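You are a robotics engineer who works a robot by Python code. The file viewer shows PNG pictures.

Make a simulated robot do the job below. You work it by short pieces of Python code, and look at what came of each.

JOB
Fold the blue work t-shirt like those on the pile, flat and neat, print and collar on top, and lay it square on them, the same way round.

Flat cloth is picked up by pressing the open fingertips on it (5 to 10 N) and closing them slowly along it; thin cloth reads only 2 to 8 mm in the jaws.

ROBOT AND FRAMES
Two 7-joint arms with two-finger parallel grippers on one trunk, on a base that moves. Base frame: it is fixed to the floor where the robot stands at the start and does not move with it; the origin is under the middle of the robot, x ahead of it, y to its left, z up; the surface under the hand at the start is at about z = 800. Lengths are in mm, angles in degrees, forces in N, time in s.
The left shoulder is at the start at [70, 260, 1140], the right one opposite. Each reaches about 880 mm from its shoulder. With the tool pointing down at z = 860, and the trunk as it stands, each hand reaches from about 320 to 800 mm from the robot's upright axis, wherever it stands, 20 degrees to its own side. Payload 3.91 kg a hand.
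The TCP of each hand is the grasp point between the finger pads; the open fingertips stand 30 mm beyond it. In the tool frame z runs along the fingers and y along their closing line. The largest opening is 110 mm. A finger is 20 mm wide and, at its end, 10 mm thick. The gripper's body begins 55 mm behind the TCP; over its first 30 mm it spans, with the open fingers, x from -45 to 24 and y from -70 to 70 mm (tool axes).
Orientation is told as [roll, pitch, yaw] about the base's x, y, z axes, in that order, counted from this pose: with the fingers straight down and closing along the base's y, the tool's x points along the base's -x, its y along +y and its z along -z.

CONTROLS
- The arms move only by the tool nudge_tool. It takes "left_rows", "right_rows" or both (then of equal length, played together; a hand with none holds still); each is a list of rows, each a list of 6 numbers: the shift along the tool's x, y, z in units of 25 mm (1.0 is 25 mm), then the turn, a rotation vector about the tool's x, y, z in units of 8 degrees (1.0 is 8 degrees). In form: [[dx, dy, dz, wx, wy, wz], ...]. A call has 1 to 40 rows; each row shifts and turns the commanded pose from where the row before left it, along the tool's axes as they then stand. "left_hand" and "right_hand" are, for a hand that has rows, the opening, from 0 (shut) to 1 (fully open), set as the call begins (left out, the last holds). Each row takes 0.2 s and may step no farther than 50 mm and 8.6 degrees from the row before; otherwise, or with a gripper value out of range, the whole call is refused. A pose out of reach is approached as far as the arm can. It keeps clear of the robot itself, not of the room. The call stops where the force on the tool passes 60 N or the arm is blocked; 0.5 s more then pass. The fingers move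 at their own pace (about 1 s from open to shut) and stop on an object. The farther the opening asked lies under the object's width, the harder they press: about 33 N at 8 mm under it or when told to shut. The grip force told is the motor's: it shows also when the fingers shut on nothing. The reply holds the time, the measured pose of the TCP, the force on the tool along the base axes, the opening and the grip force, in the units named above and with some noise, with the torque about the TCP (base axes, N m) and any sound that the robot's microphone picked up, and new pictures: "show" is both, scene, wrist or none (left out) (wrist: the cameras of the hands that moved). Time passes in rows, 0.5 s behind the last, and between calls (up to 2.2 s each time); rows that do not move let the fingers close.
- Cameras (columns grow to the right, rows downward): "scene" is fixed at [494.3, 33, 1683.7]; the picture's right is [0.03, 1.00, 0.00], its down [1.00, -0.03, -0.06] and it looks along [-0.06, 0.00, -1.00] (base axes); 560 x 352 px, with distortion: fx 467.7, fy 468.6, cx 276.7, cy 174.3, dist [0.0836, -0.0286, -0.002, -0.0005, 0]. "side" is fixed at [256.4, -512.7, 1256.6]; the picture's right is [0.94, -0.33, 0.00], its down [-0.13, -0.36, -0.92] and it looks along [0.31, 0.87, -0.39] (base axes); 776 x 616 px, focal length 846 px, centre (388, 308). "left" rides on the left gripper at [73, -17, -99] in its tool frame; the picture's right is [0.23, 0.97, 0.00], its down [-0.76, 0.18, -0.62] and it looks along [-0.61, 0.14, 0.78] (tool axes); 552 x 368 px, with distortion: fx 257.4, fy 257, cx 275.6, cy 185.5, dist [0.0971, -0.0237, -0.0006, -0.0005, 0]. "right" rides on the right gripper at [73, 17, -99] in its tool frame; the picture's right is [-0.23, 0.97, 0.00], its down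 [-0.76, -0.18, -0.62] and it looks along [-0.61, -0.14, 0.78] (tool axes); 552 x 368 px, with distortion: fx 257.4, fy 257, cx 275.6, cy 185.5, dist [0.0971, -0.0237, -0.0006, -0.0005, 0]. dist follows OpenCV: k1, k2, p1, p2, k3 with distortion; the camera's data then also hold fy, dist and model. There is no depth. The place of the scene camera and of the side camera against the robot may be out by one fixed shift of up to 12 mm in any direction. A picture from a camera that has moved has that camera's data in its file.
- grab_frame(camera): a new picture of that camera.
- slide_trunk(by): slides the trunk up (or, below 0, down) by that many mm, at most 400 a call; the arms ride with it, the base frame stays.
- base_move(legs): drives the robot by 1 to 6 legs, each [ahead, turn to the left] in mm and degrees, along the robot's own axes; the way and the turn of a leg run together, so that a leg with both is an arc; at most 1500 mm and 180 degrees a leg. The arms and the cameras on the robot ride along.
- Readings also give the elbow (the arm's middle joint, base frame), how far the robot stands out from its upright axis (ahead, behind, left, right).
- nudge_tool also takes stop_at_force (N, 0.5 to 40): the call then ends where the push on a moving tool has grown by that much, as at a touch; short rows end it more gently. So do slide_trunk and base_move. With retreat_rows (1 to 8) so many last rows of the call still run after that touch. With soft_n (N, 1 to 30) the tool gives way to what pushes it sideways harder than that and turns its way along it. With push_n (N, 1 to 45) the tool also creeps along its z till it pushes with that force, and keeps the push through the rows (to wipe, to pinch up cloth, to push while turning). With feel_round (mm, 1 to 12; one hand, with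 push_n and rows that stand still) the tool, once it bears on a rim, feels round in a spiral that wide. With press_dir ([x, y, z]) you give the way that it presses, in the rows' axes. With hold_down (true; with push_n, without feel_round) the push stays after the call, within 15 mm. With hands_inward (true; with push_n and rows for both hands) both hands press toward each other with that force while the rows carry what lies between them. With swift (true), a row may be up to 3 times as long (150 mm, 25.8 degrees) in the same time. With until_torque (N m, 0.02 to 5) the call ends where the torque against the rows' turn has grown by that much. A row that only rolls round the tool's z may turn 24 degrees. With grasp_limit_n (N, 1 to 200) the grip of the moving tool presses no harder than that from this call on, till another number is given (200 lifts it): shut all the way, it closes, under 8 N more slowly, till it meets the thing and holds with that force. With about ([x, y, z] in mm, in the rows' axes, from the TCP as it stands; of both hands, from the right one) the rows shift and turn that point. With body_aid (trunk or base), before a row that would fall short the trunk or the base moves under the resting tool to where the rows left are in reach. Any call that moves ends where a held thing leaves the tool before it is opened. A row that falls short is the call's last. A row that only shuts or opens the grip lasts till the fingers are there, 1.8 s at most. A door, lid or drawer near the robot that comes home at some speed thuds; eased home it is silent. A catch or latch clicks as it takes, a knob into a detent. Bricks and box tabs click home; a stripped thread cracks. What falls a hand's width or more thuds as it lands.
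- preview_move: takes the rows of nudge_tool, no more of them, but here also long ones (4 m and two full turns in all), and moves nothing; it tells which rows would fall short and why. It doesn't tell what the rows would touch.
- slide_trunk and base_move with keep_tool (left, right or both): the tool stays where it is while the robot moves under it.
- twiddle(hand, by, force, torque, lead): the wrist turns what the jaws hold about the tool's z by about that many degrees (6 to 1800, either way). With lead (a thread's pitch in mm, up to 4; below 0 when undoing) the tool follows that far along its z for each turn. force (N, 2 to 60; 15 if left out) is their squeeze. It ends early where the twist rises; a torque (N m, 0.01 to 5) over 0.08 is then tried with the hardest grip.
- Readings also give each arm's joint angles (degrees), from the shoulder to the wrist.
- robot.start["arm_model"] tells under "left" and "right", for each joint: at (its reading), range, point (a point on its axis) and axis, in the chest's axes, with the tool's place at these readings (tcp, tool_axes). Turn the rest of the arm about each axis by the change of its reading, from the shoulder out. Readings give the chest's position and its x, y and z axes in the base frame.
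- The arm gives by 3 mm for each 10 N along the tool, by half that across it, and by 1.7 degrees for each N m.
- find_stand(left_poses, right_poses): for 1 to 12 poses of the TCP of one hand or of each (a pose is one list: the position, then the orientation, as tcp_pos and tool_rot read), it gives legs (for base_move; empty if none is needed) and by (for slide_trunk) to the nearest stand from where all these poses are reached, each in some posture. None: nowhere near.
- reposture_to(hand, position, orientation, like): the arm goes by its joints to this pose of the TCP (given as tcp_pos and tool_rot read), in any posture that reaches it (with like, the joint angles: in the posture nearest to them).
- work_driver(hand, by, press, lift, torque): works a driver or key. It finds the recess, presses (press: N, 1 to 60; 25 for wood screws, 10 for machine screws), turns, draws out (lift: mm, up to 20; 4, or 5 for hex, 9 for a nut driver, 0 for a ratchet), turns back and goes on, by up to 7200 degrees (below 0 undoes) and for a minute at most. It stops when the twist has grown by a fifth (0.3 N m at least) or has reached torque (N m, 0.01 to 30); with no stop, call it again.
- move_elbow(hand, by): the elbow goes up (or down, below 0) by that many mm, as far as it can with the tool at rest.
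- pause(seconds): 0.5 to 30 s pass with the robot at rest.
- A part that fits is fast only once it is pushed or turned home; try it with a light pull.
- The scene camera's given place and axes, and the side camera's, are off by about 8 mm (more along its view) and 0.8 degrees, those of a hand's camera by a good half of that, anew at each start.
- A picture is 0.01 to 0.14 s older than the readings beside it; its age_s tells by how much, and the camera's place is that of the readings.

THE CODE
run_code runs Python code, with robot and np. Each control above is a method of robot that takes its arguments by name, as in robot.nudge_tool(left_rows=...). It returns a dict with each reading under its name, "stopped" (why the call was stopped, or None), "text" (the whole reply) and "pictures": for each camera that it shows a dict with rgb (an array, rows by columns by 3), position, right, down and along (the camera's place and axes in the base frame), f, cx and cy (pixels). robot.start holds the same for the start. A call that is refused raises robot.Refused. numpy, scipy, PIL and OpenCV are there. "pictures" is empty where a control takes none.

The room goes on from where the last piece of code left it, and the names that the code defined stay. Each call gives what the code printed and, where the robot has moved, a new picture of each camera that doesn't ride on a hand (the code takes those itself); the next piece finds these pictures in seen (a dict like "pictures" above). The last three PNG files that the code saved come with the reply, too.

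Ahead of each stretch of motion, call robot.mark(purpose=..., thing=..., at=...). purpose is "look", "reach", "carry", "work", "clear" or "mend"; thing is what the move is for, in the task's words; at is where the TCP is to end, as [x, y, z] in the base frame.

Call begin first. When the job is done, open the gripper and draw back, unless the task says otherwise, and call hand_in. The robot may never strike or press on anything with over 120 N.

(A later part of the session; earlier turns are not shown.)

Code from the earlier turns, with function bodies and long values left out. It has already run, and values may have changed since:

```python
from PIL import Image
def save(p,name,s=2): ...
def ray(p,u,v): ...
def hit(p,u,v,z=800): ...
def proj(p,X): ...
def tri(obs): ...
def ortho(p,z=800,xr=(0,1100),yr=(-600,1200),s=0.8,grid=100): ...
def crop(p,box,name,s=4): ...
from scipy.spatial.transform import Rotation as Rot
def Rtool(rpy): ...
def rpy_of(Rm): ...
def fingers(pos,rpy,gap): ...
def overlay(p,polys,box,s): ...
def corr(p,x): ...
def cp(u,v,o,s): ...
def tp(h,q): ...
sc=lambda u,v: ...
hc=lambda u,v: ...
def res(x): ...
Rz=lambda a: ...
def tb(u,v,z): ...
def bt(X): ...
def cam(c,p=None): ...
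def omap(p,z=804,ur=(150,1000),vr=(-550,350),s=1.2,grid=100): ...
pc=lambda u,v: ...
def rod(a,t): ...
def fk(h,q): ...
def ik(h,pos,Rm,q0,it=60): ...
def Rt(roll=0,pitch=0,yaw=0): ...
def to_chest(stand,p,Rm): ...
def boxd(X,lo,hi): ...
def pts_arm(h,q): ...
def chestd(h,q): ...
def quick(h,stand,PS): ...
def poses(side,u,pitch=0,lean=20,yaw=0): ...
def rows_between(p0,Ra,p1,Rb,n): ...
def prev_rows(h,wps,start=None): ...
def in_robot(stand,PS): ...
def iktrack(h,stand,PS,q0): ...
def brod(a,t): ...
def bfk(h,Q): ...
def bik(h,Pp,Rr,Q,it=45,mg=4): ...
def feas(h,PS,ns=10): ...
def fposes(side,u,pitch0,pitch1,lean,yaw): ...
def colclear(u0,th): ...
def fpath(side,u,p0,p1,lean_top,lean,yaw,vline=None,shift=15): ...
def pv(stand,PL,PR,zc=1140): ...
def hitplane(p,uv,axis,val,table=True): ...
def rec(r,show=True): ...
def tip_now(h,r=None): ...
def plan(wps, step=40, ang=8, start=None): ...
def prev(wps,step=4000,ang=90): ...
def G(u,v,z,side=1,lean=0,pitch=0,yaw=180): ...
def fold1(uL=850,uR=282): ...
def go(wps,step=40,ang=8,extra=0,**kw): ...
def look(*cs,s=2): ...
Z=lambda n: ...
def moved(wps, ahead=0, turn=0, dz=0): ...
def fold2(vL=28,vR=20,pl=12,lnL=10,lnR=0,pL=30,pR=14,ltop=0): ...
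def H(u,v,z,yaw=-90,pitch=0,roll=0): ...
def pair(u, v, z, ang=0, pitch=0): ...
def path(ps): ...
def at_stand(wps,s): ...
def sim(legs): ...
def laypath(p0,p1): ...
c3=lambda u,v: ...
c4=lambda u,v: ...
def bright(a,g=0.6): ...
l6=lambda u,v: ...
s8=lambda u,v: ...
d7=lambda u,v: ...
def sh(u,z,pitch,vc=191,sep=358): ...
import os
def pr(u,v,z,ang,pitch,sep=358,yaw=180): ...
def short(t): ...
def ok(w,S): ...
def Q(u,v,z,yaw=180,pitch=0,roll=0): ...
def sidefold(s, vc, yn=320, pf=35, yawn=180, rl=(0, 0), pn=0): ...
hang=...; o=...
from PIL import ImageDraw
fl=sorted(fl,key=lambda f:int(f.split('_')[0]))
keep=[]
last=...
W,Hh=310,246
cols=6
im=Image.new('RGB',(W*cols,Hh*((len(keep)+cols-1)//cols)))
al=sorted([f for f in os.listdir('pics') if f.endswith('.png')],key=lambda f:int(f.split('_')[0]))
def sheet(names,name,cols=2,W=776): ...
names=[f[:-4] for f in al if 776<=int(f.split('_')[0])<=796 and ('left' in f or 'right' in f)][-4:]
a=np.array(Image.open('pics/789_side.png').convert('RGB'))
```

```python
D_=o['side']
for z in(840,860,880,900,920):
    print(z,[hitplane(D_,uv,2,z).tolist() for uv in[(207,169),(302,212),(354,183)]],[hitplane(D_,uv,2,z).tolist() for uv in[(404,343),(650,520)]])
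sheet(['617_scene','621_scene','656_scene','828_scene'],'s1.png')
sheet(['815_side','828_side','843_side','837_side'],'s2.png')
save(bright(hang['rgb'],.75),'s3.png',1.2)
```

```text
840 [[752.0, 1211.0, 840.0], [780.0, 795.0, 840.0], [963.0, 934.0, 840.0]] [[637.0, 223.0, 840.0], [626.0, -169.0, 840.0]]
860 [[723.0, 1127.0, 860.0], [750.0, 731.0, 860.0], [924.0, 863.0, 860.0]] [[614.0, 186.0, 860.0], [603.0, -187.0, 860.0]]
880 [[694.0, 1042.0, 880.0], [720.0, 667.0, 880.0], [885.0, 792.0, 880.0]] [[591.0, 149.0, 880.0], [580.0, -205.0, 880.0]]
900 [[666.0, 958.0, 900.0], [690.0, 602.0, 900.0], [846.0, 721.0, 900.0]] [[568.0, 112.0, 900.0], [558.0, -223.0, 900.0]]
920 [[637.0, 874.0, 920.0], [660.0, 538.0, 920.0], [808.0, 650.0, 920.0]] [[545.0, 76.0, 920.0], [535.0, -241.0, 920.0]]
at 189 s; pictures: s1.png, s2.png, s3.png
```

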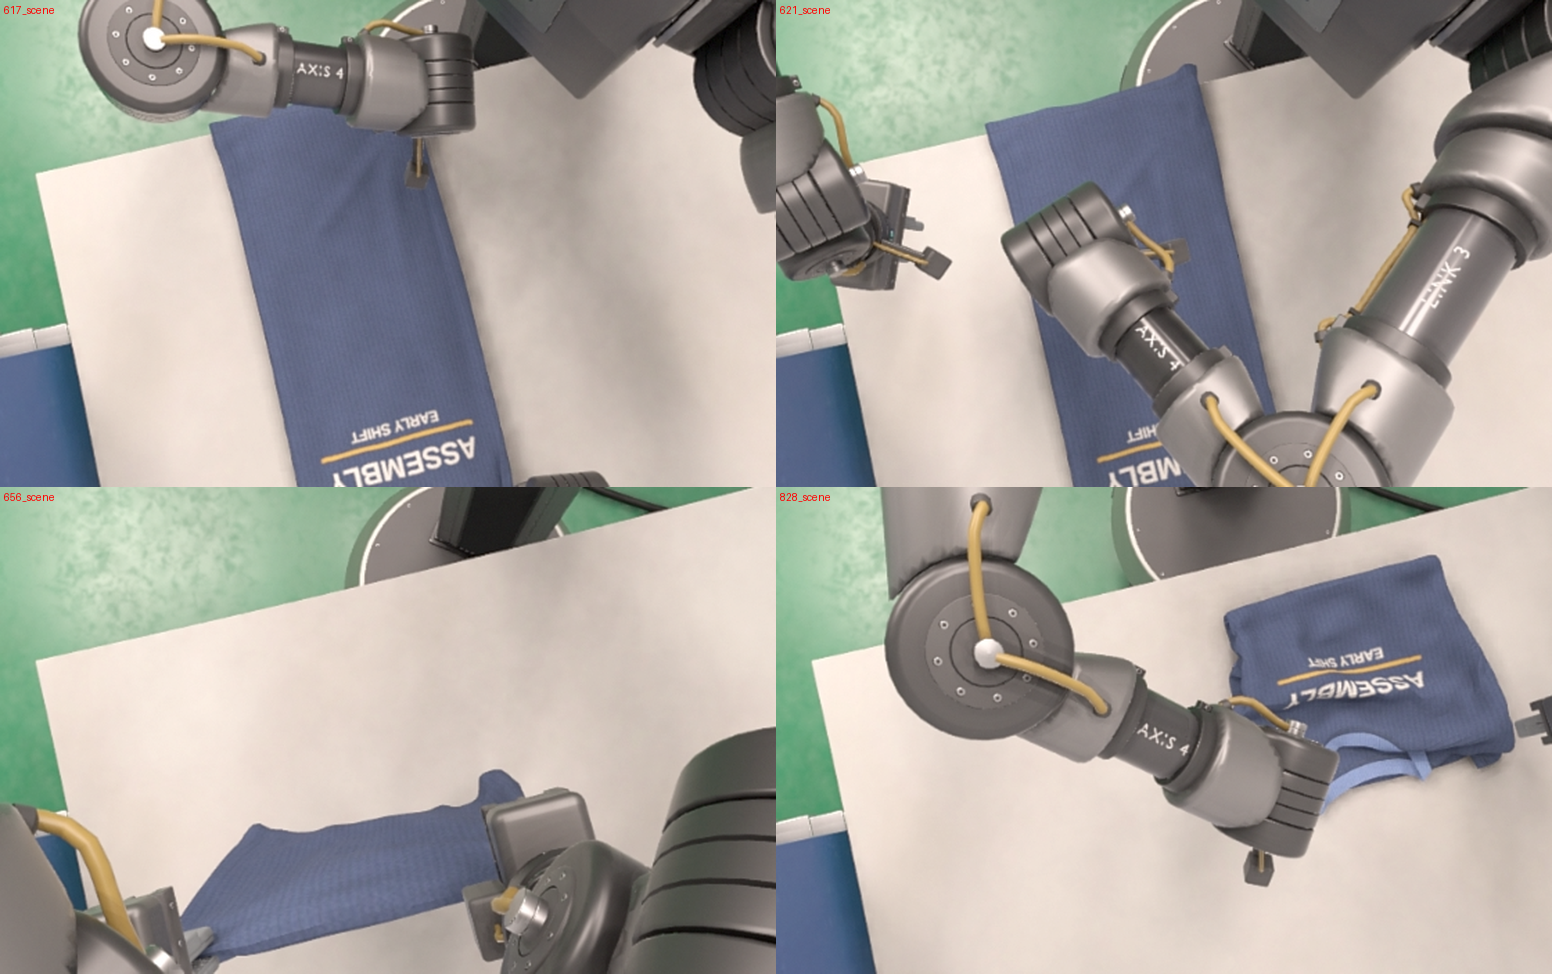

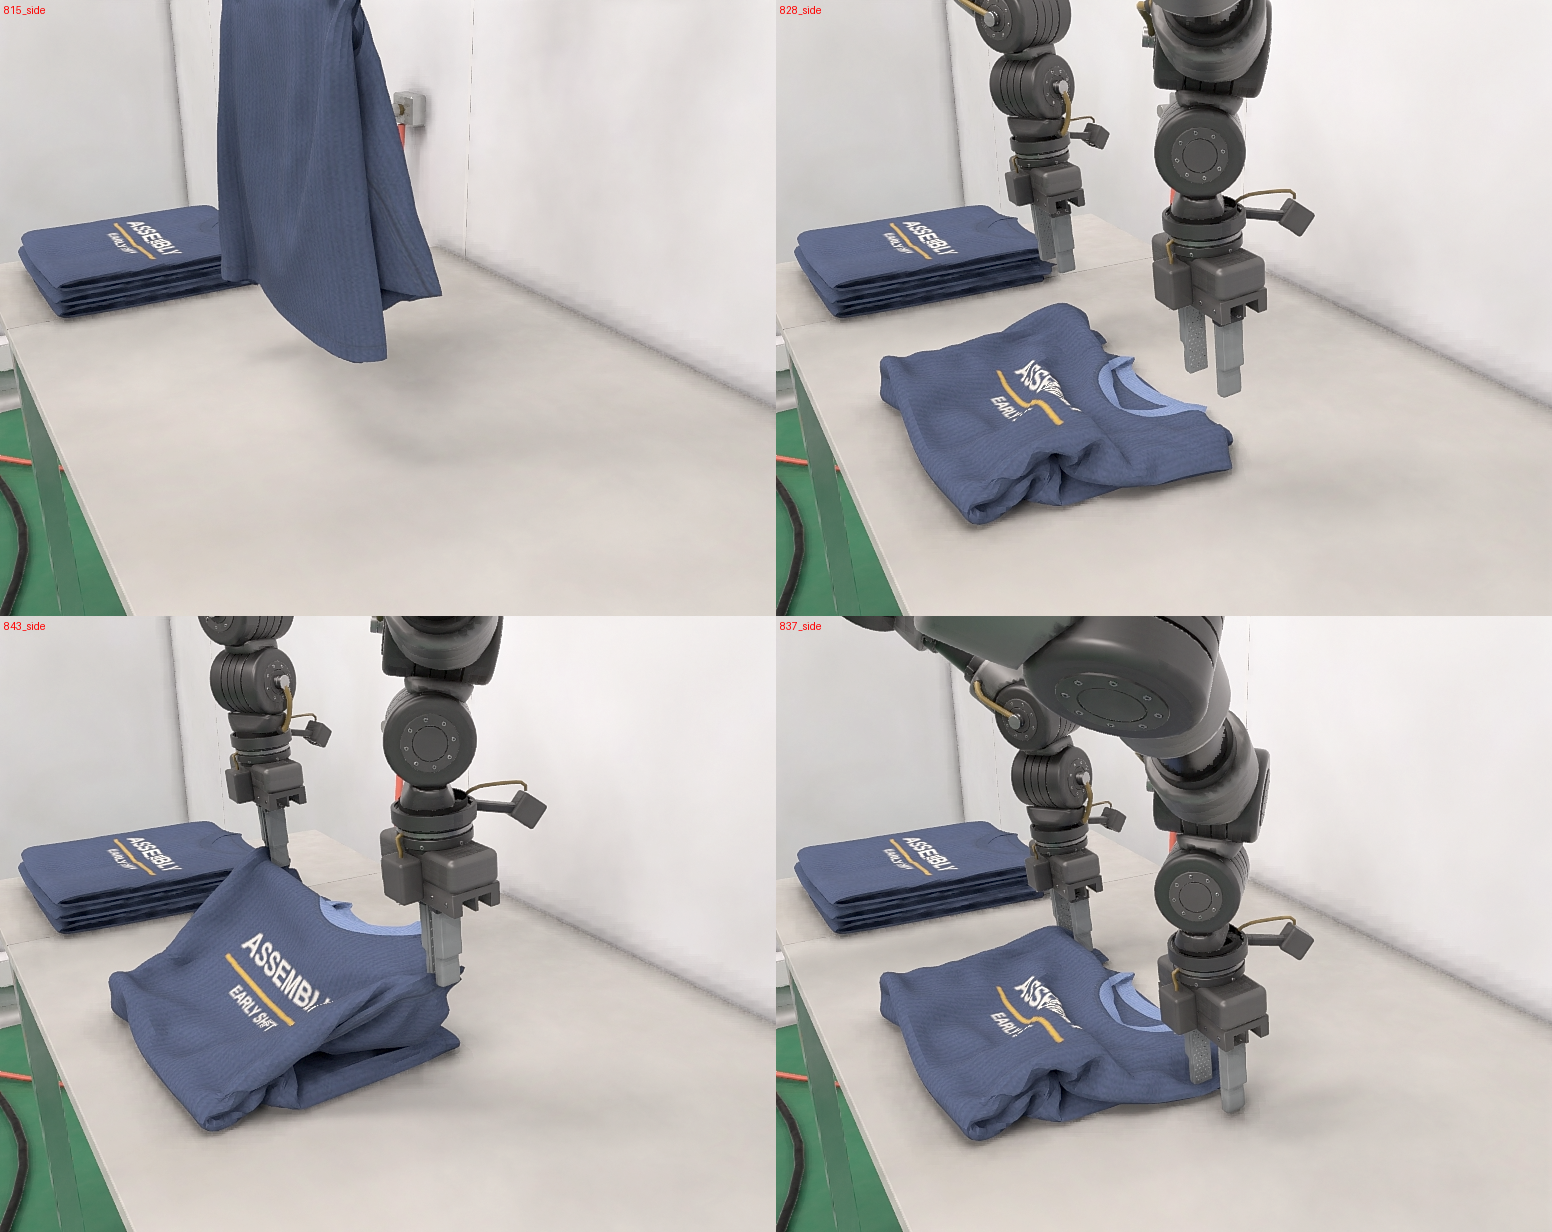

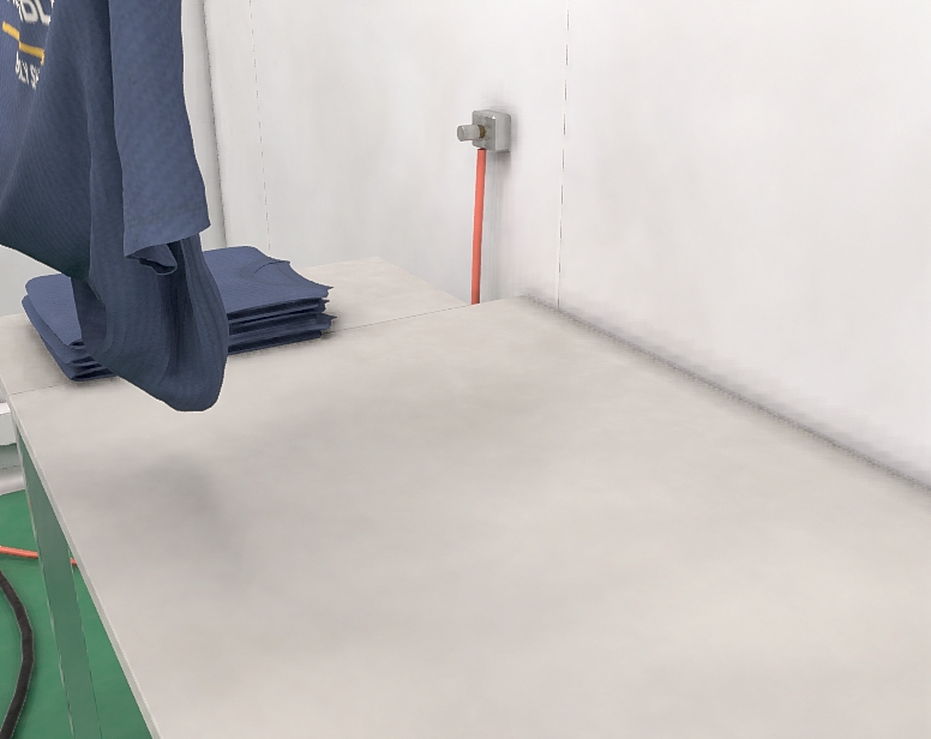

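```python
def side_pair(u,z,vl,vr,lean=0,rp=15):
    # ridge along v; lean>0: fingers point to the wall; rp: right fingers point to -v
    Ry_=Rot.from_euler('y',-lean,degrees=True).as_matrix()
    return dict(left=(np.array([u,vl,z],float),Ry_@Rt(0,0,-90)),right=(np.array([u,vr,z],float),Ry_@Rz(-90)@Rt(0,-rp,180)))
def seq(vl,ut,rp=15):
    vr=vl-603
    return path([dict(left=H(470,346,950,-71),right=H(700,65,950,180,rp)),dict(left=H(473,346,805,-71),right=H(752,65,805,180,rp)),
      dict(left=H(560,400,1050,-75),right=H(760,0,1050,150,rp)),side_pair(ut,1335,vl,vr,35,rp),side_pair(ut-250,1060,vl,vr,10,rp),side_pair(345,812,vl,vr,0,rp),
      side_pair(480,880,vl,vr,0,0),side_pair(600,805,vl,vr,0,0),side_pair(360,1055,vl,vr,0,0),side_pair(615,812,vl,vr,0,0)])
for S in[(69,309,-15,1260),(69,309,-25,1260),(69,309,-5,1260),(46,208,0,1260),(46,208,-10,1260),(69,309,-15,1200)]:
    for vl in(470,500):
        print(S,vl,ok(seq(vl,830),S))
```

```text
(69, 309, -15, 1260) 470 l7, 8, 10, 11(joint 3, 4 at its end (1,202.0) r5, 6(joint 3 at its end (1 is,97.0)
(69, 309, -15, 1260) 500 l7, 8, 10, 11(joint 3, 4 at its end (1,223.0) r5, 6(joint 3 at its end (1 is,85.0)
(69, 309, -25, 1260) 470 l7, 8, 10, 11(joint 3, 4 at its end (1,306.0) r3, 4, 5, 6, 7, 8, 9, 10, 11(joint 2 at its end (1 is,38.0)
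(69, 309, -25, 1260) 500 l7, 8, 10, 11(joint 3, 4 at its end (1,315.0) r3, 4, 5, 6, 7, 8, 9, 10, 11(joint 2 at its end (1 is,38.0)
(69, 309, -5, 1260) 470 l10, 11(joint 3, 4 at its end (1,84.0) r5(joint 3 at its end (1 is,9.0)
(69, 309, -5, 1260) 500 l10, 11(joint 3, 4 at its end (1,94.0) r10(joint 4 at its end (1 is,8.0)
(46, 208, 0, 1260) 470 l10(joint 3, 4 at its end (1,47.0) r10(joint 4 at its end (1 is,47.0)
(46, 208, 0, 1260) 500 l10(joint 3, 4 at its end (1,47.0) r10, 11(joint 3, 4 at its end (1,51.0)
(46, 208, -10, 1260) 470 l10, 11(joint 3, 4 at its end (1,108.0) r6, 7, 8, 9, 10, 11(joint 6 at its end (1 is,261.0)
(46, 208, -10, 1260) 500 l10, 11(joint 4 at its end (1 is,109.0) r6, 7, 8, 9, 10, 11(joint 6 at its end (1 is,265.0)
(69, 309, -15, 1200) 470 l7, 8, 10, 11(joint 3, 4 at its end (1,223.0) r5, 6, 7, 8, 9, 10, 11(the arm is stretched,57.0)
(69, 309, -15, 1200) 500 l7, 8, 10, 11(joint 3, 4 at its end (1,237.0) r5, 6, 7, 8, 9, 10, 11(the arm is stretched,45.0)
at 189 s; pictures: scene, side
```

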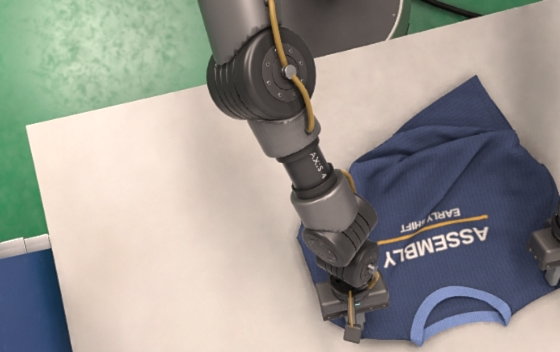

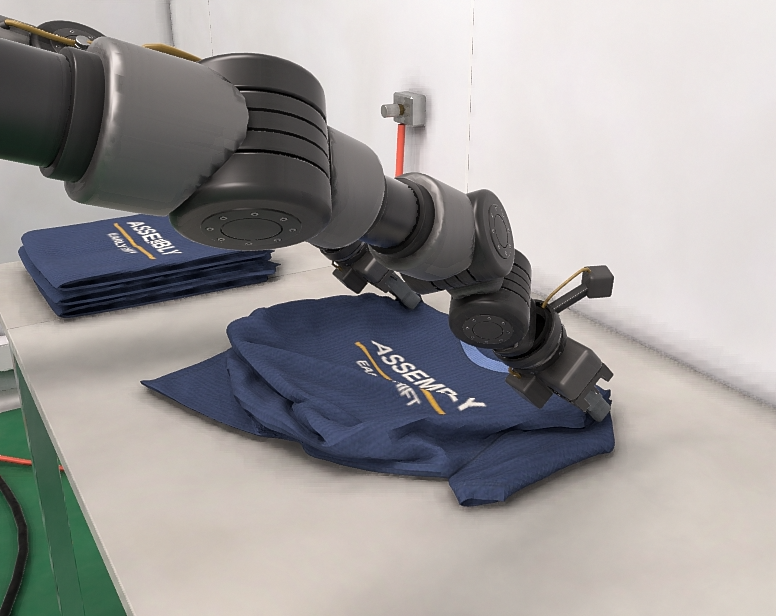

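```python
def seq(vl,ut,ue,rp=15):
    vr=vl-603
    return path([dict(left=H(470,346,950,-71),right=H(700,65,950,180,rp)),dict(left=H(473,346,805,-71),right=H(752,65,805,180,rp)),
      dict(left=H(560,400,1050,-75),right=H(760,0,1050,150,rp)),side_pair(ut,1335,vl,vr,35,rp),side_pair(ut-250,1060,vl,vr,10,rp),side_pair(ue,812,vl,vr,0,rp),
      side_pair(ue+130,880,vl,vr,0,0),side_pair(ue+255,805,vl,vr,0,0),side_pair(ue+15,1055,vl,vr,-15,0),side_pair(ue+270,812,vl,vr,0,0)])
def mid(u,v,z,ang,sep=116,out=10,pitch=0):
    B=Rz(ang);c=np.array([u,v,z],float);d=B@np.array([0,sep/2,0])
    P_=Rot.from_euler('y',-pitch,degrees=True).as_matrix()
    return dict(left=(c+d,B@P_@Rt(-out,0,-90)),right=(c-d,B@P_@Rt(out,0,90)))
print(mid(0,0,0,0)['left'][1][:,2].round(2),mid(0,0,0,0)['left'][1][:,0].round(2))
for S in[(46,208,0,1260),(36,208,0,1260),(46,208,0,1230)]:
    for vl,ut,ue in((440,840,370),(470,840,370),(500,840,370),(470,860,385)):
        print(S,vl,ut,ue,ok(seq(vl,ut,ue),S))
for S in[(46,208,-10,1260),(46,208,-25,1260),(46,208,-40,1260),(69,309,-25,1260),(69,309,-40,1260)]:
  for vm in(110,150):
    w=path([side_pair(560,950,vm+250,vm-250),dict(left=H(640,vm+120,950,-135),right=H(440,vm-120,950,45)),mid(495,vm,900,-90,130),mid(495,vm,807,-90),mid(495,vm,1230,-90)])
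    print(S,vm,ok(w,S))
```

```text
[ 0.   -0.17 -0.98] [-0.    0.98 -0.17]
(46, 208, 0, 1260) 440 840 370 r5(joint 3 at its end (1 is,17.0)
(46, 208, 0, 1260) 470 840 370 r5(joint 3 at its end (1 is,11.0)
(46, 208, 0, 1260) 500 840 370 r5(joint 3 at its end (1 is,15.0)
(46, 208, 0, 1260) 470 860 385 l5(joint 3 at its end (1 is,28.0) r5(joint 3 at its end (1 is,46.0)
(36, 208, 0, 1260) 440 840 370 l5(joint 3 at its end (1 is,14.0) r6, 7, 8, 9, 10, 11(joint 6 at its end (1 is,285.0)
(36, 208, 0, 1260) 470 840 370 l5(joint 3 at its end (1 is,13.0) r6, 7, 8, 9, 10, 11(joint 6 at its end (1 is,292.0)
(36, 208, 0, 1260) 500 840 370 l5(joint 3 at its end (1 is,14.0) r6, 7, 8, 9, 10, 11(joint 6 at its end (1 is,298.0)
(36, 208, 0, 1260) 470 860 385 l5(joint 3 at its end (1 is,45.0) r6, 7, 8, 9, 10, 11(joint 6 at its end (1 is,264.0)
(46, 208, 0, 1230) 440 840 370 l5(joint 3 at its end (1 is,26.0) r5(joint 3 at its end (1 is,43.0)
(46, 208, 0, 1230) 470 840 370 l5(joint 3 at its end (1 is,25.0) r5(joint 3 at its end (1 is,44.0)
(46, 208, 0, 1230) 500 840 370 l5(joint 3 at its end (1 is,27.0) r5(joint 3 at its end (1 is,43.0)
(46, 208, 0, 1230) 470 860 385 l5(joint 3 at its end (1 is,56.0) r5, 6(joint 3 at its end (1 is,73.0)
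(46, 208, -10, 1260) 110 r4, 5, 6(joint 5, 7 at its end (1,52.0)
(46, 208, -10, 1260) 150 r4, 5, 6(joint 5, 7 at its end (1,59.0)
(46, 208, -25, 1260) 110 r4, 5, 6(joint 5, 7 at its end (1,17.0)
(46, 208, -25, 1260) 150 r4, 5, 6(joint 5, 7 at its end (1,21.0)
(46, 208, -40, 1260) 110 r2, 3, 4, 5, 6(joint 2 at its end (1 is,27.0)
(46, 208, -40, 1260) 150 l2(joint 3, 5 at its end (1,7.0) r2, 3, 4, 5, 6(joint 2, 5 at its end (1,73.0)
(69, 309, -25, 1260) 110 r4, 6(joint 5, 7 at its end (1,8.0)
(69, 309, -25, 1260) 150 r4, 5, 6(joint 5, 7 at its end (1,17.0)
(69, 309, -40, 1260) 110 OK
(69, 309, -40, 1260) 150 OK
at 189 s; pictures: scene, side
```

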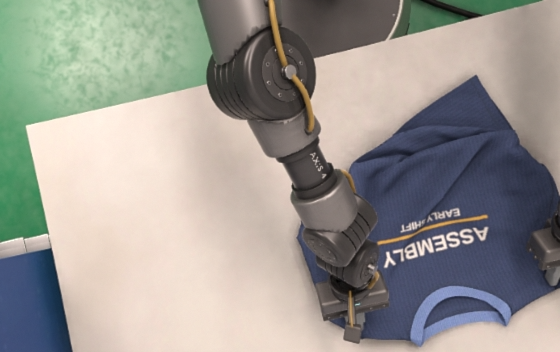

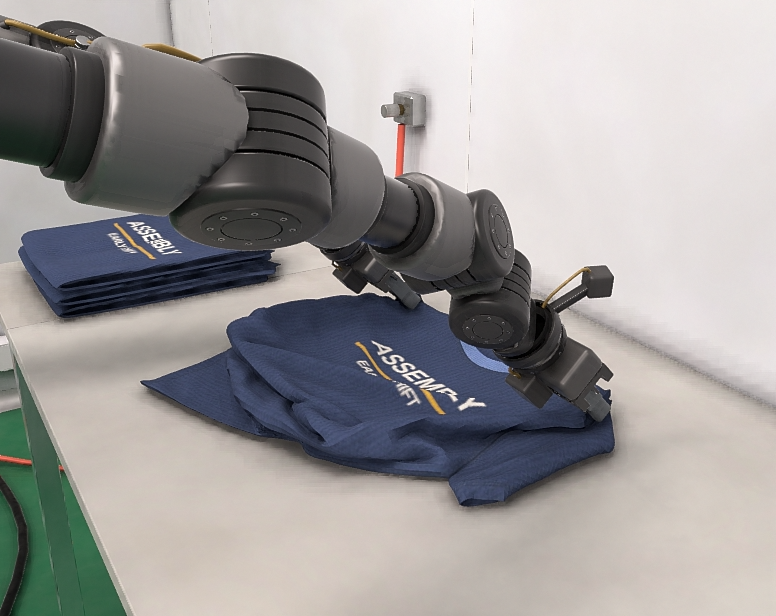

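```python
robot.mark(purpose='mend',thing='blue work t-shirt (let go, then reach for its right fold line)',at=[float(x) for x in tb(745,65,925)])
w=path([dict(left=H(743,388,817,180,43),right=H(748,-7,817,180,43)),dict(left=H(743,388,818,180,43),right=H(748,-7,818,180,43)),
        dict(left=H(705,388,885,185,35),right=H(715,-5,880,180,35)),dict(left=H(325,350,905,-71),right=H(605,65,895,180,15))])
r=go(w,step=[11,10,30,45],left_hand=0.34,right_hand=0.37)
sc0=cam('scene')
r=rec(robot.base_move(legs=[[140,0]]))
o=look('left','right');o['scene']=cam('scene');o['side']=cam('side')
save(omap(sc0,806,(150,950),(-250,620),1.3),'map.png',1)
```

```text
t 193.7 stopped None
  left tip [326.1 349.8 901.7] z [-0.01  0.01 -1.  ] y [ 0.94  0.33 -0.01] F [ 0.1 -0.4 -0.3] gap 37.3 0.1 q [95, 19, -111, 121, -71, -5, 119]
  right tip [606.4  62.3 894.5] z [ 0.26 -0.   -0.97] y [ 0.   -1.    0.01] F [-0.4 -0.5  0. ] gap 41.2 0.1 q [92, 10, -114, 64, -61, -1, -34]
  base [-84. 208.] 0.4 chest z 1257.6
t 195.2 stopped None
  left tip [464.8 350.7 904.5] z [-0.01  0.01 -1.  ] y [ 0.95  0.33 -0.  ] F [-0.6 -0.2 -0.1] gap 37.3 0.0 q [95, 19, -111, 121, -71, -5, 119]
  right tip [741.3  65.4 896.3] z [ 0.26 -0.   -0.97] y [ 0.   -1.    0.01] F [-1.2 -0.7  1.1] gap 41.2 0.1 q [92, 10, -114, 64, -61, -1, -34]
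  base [ 57. 207.] 0.5 chest z 1258.3
at 195 s; pictures: scene, side, left.png, right.png, map.png
```

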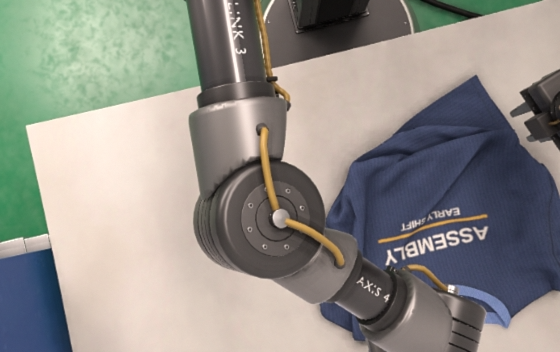

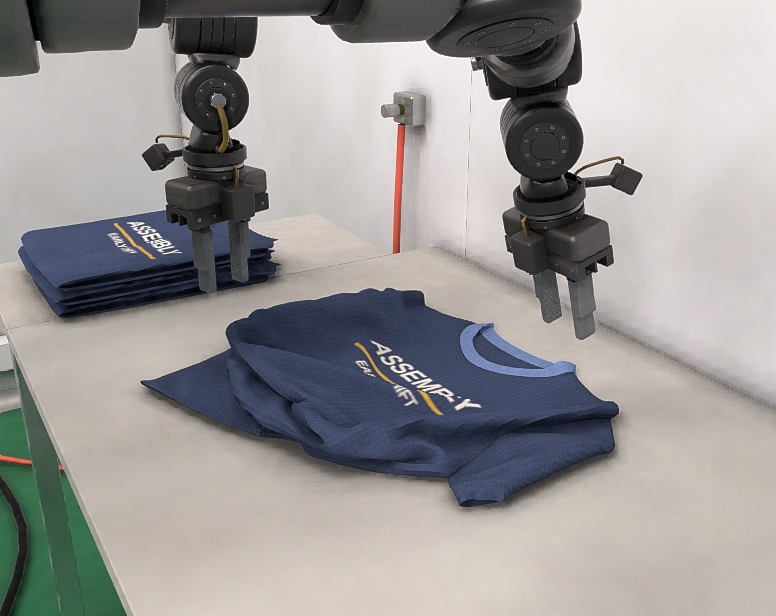

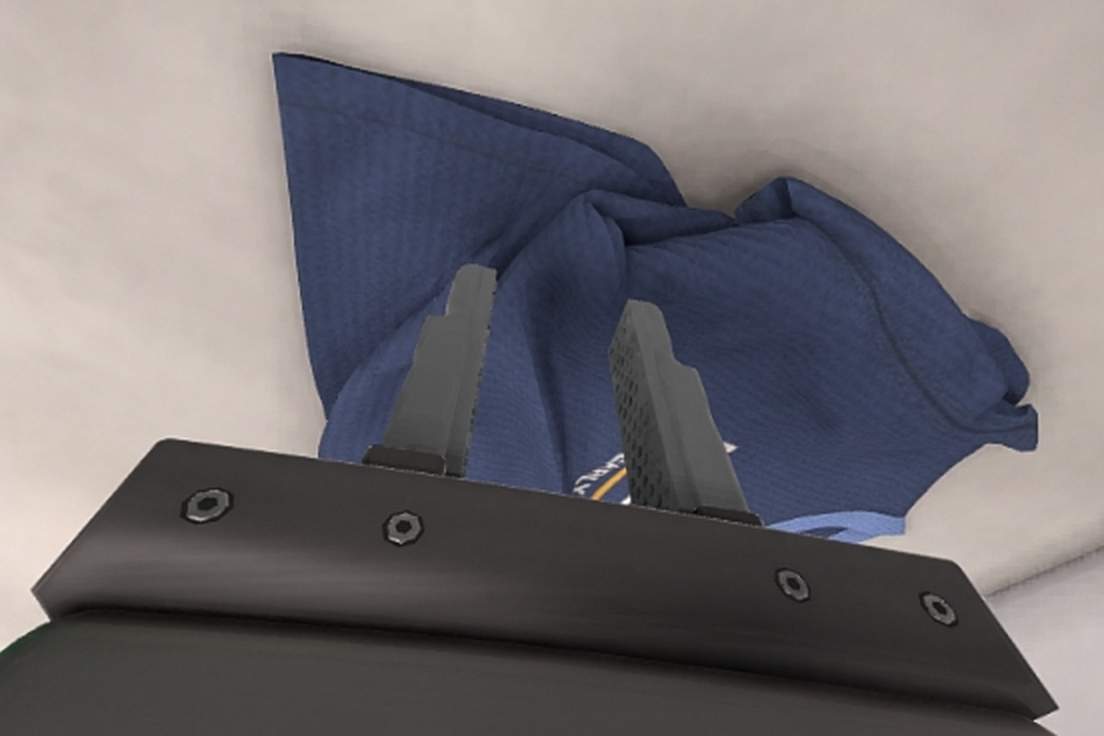

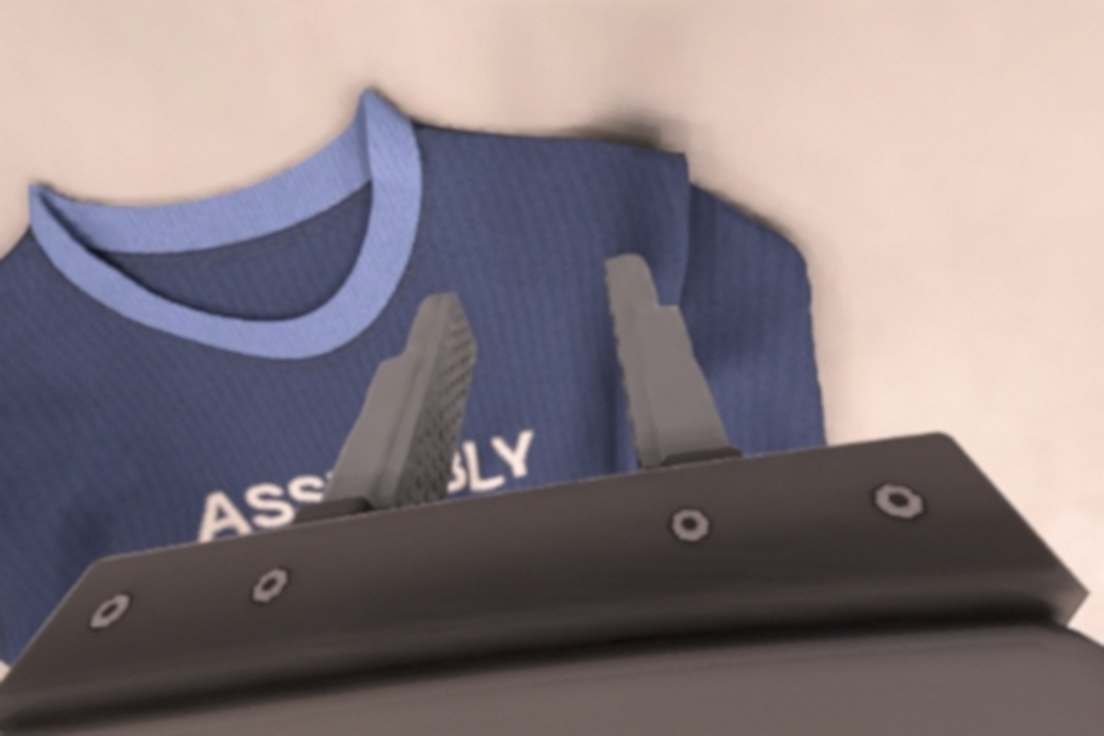

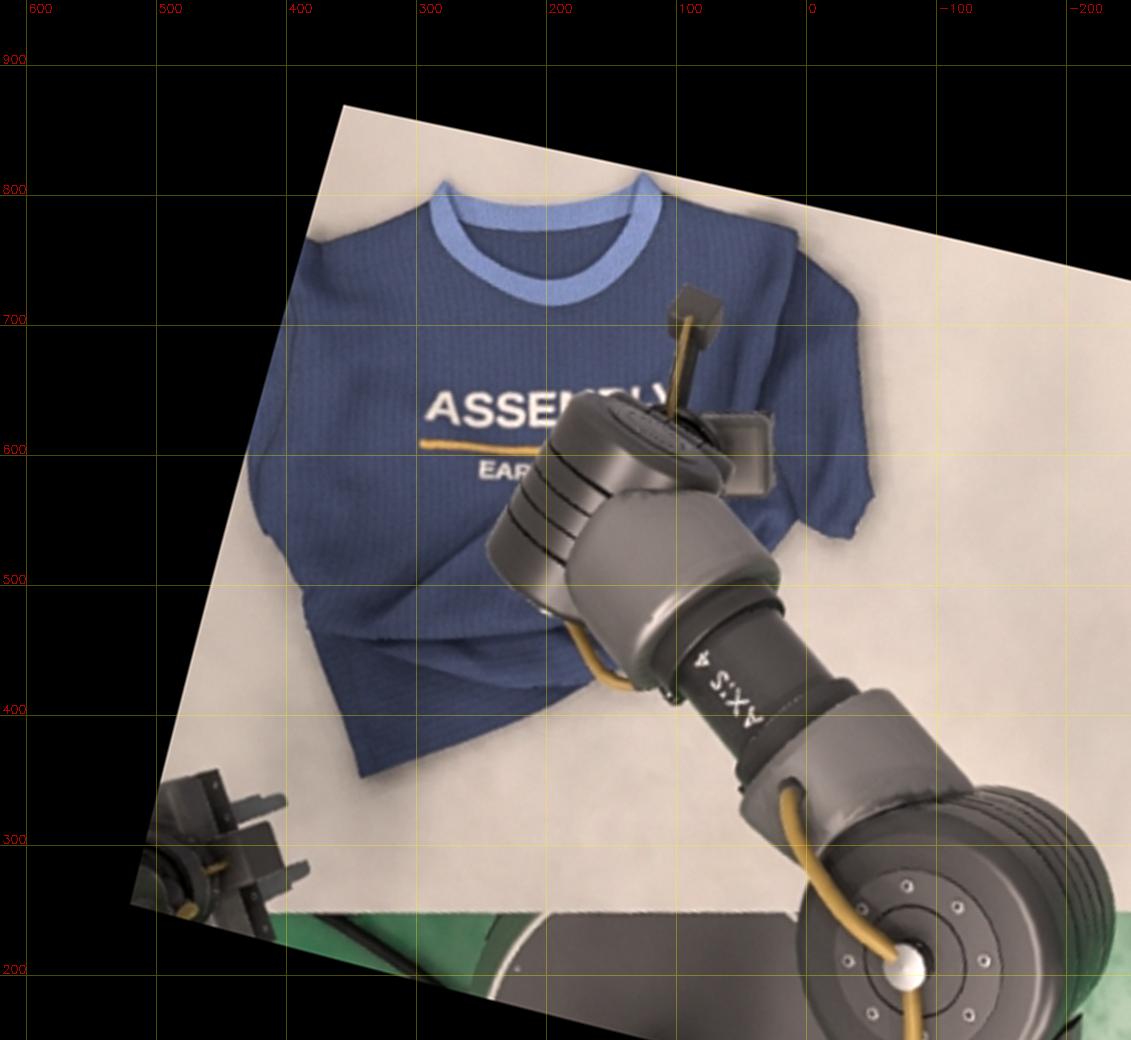

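```python
L_,R_=o['left'],o['right']
for n,uv,z in[('corner',(275,55),804),('hem back',(630,135),804),('hem front',(560,135),808),('hem end',(688,205),804),('side',(328,415),804),('stitch a',(280,103),805),('stitch b',(560,168),808)]:print(n,hitplane(L_,hc(*uv),2,z))
X,e=tri([(L_,*hc(590,190)),(o['side'],229,327)]);print('heap tip',bt(X).round(),e)
for n,uv,z in[('tipL',(33,186),806),('tipR',(369,90),806),('rib out',(414,122),806),('sh1',(500,135),808),('sh2',(600,143),812),('old ridge',(685,155),818)]:print(n,hitplane(R_,hc(*uv),2,z))
save(bright(omap(L_,806,(320,620),(200,480),3.5,50),.65),'ol.png',1)
save(bright(omap(R_,807,(600,860),(-80,300),3,50),.7),'or.png',1)
crop(bright(o['side']['rgb'],.6),(120,270,360,460),'sc.png',5)
```

```text
corner [351. 336. 804.]
hem back [478. 387. 804.]
hem front [453. 372. 808.]
hem end [518. 378. 804.]
side [423. 167. 804.]
stitch a [357. 321. 805.]
stitch b [460. 362. 808.]
heap tip [472. 368. 842.] [array([3.8, 4.5]), array([-3.3,  1.4])]
tipL [810. 270. 806.]
tipR [816. 119. 806.]
rib out [802. 106. 806.]
sh1 [791.  73. 808.]
sh2 [779.  34. 812.]
old ridge [768.   4. 818.]
at 195 s; pictures: ol.png, or.png, sc.png
```

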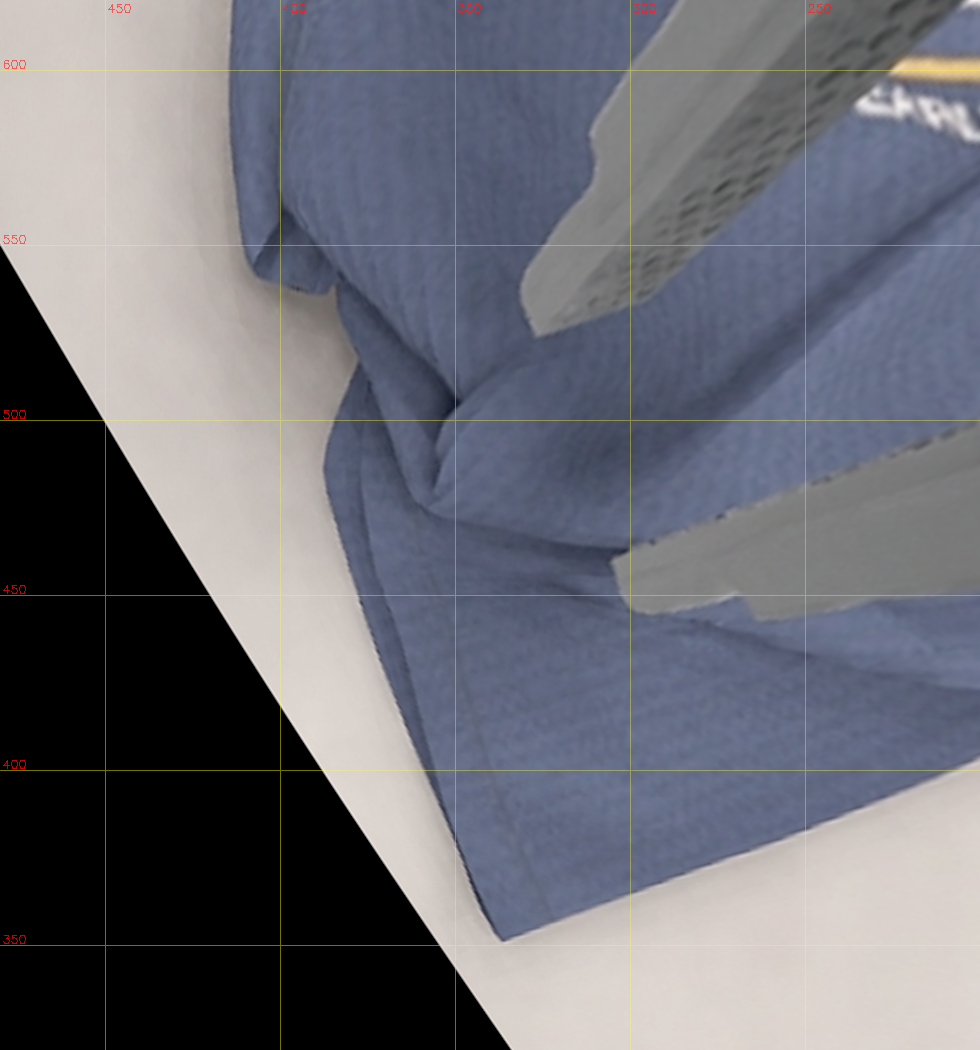

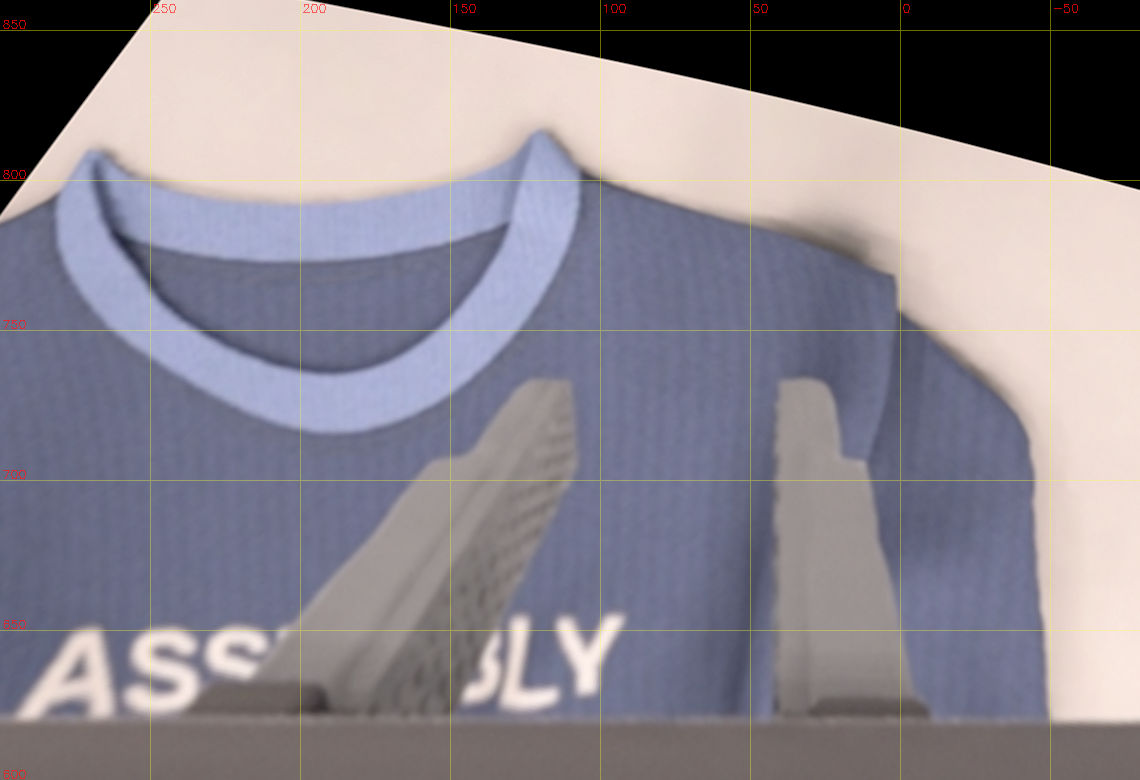

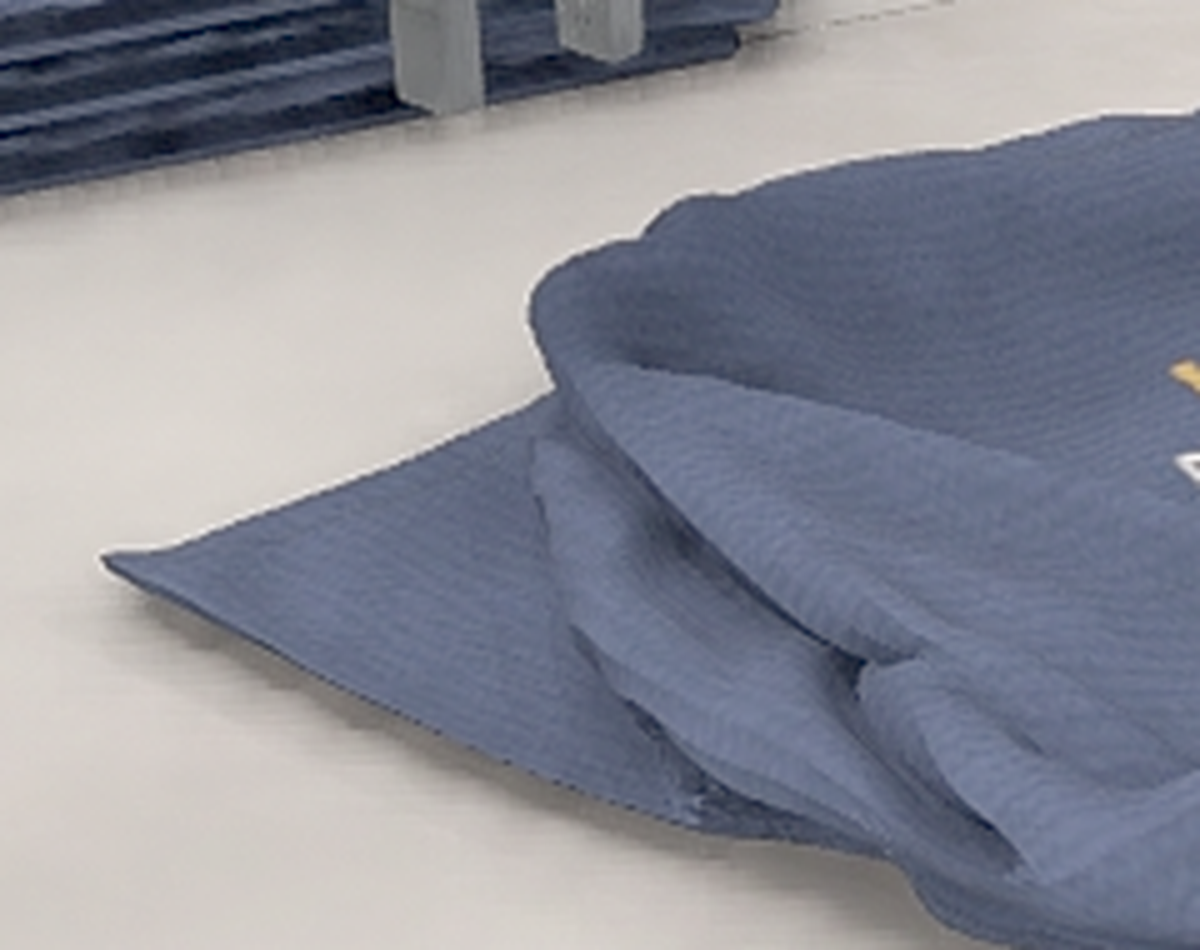

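```python
robot.mark(purpose='reach',thing='blue work t-shirt (right fold line, at hem and shoulder)',at=[float(x) for x in tb(469,350,838)])
w=path([dict(left=H(428,334,858,-70),right=H(750,61,862,180,15)),dict(left=H(427,334,811,-70),right=H(754,59,830,180,15)),dict(left=H(469,350,810,-70),right=H(756,59,814,180,15))])
r=go(w,step=[30,18,12])
o=look('left','right');o['side']=cam('side')
crop(bright(o['side']['rgb'],.6),(120,270,360,460),'sc.png',5)
```

```text
t 198.3 stopped None
  left tip [473.4 349.6 809.7] z [-0. -0. -1.] y [ 0.94  0.34 -0.  ] F [-0.  -0.6 -0.7] gap 37.2 0.1 q [84, 18, -116, 110, -65, -15, 111]
  right tip [759.5  58.6 811.7] z [ 0.26 -0.   -0.97] y [ 0.   -1.    0.01] F [ 0.  -0.5 -0.6] gap 41.2 0.0 q [82, 6, -118, 49, -53, 1, -41]
  base [ 57. 207.] 0.5 chest z 1257.8
at 198 s; pictures: scene, side, left.png, right.png, sc.png
```

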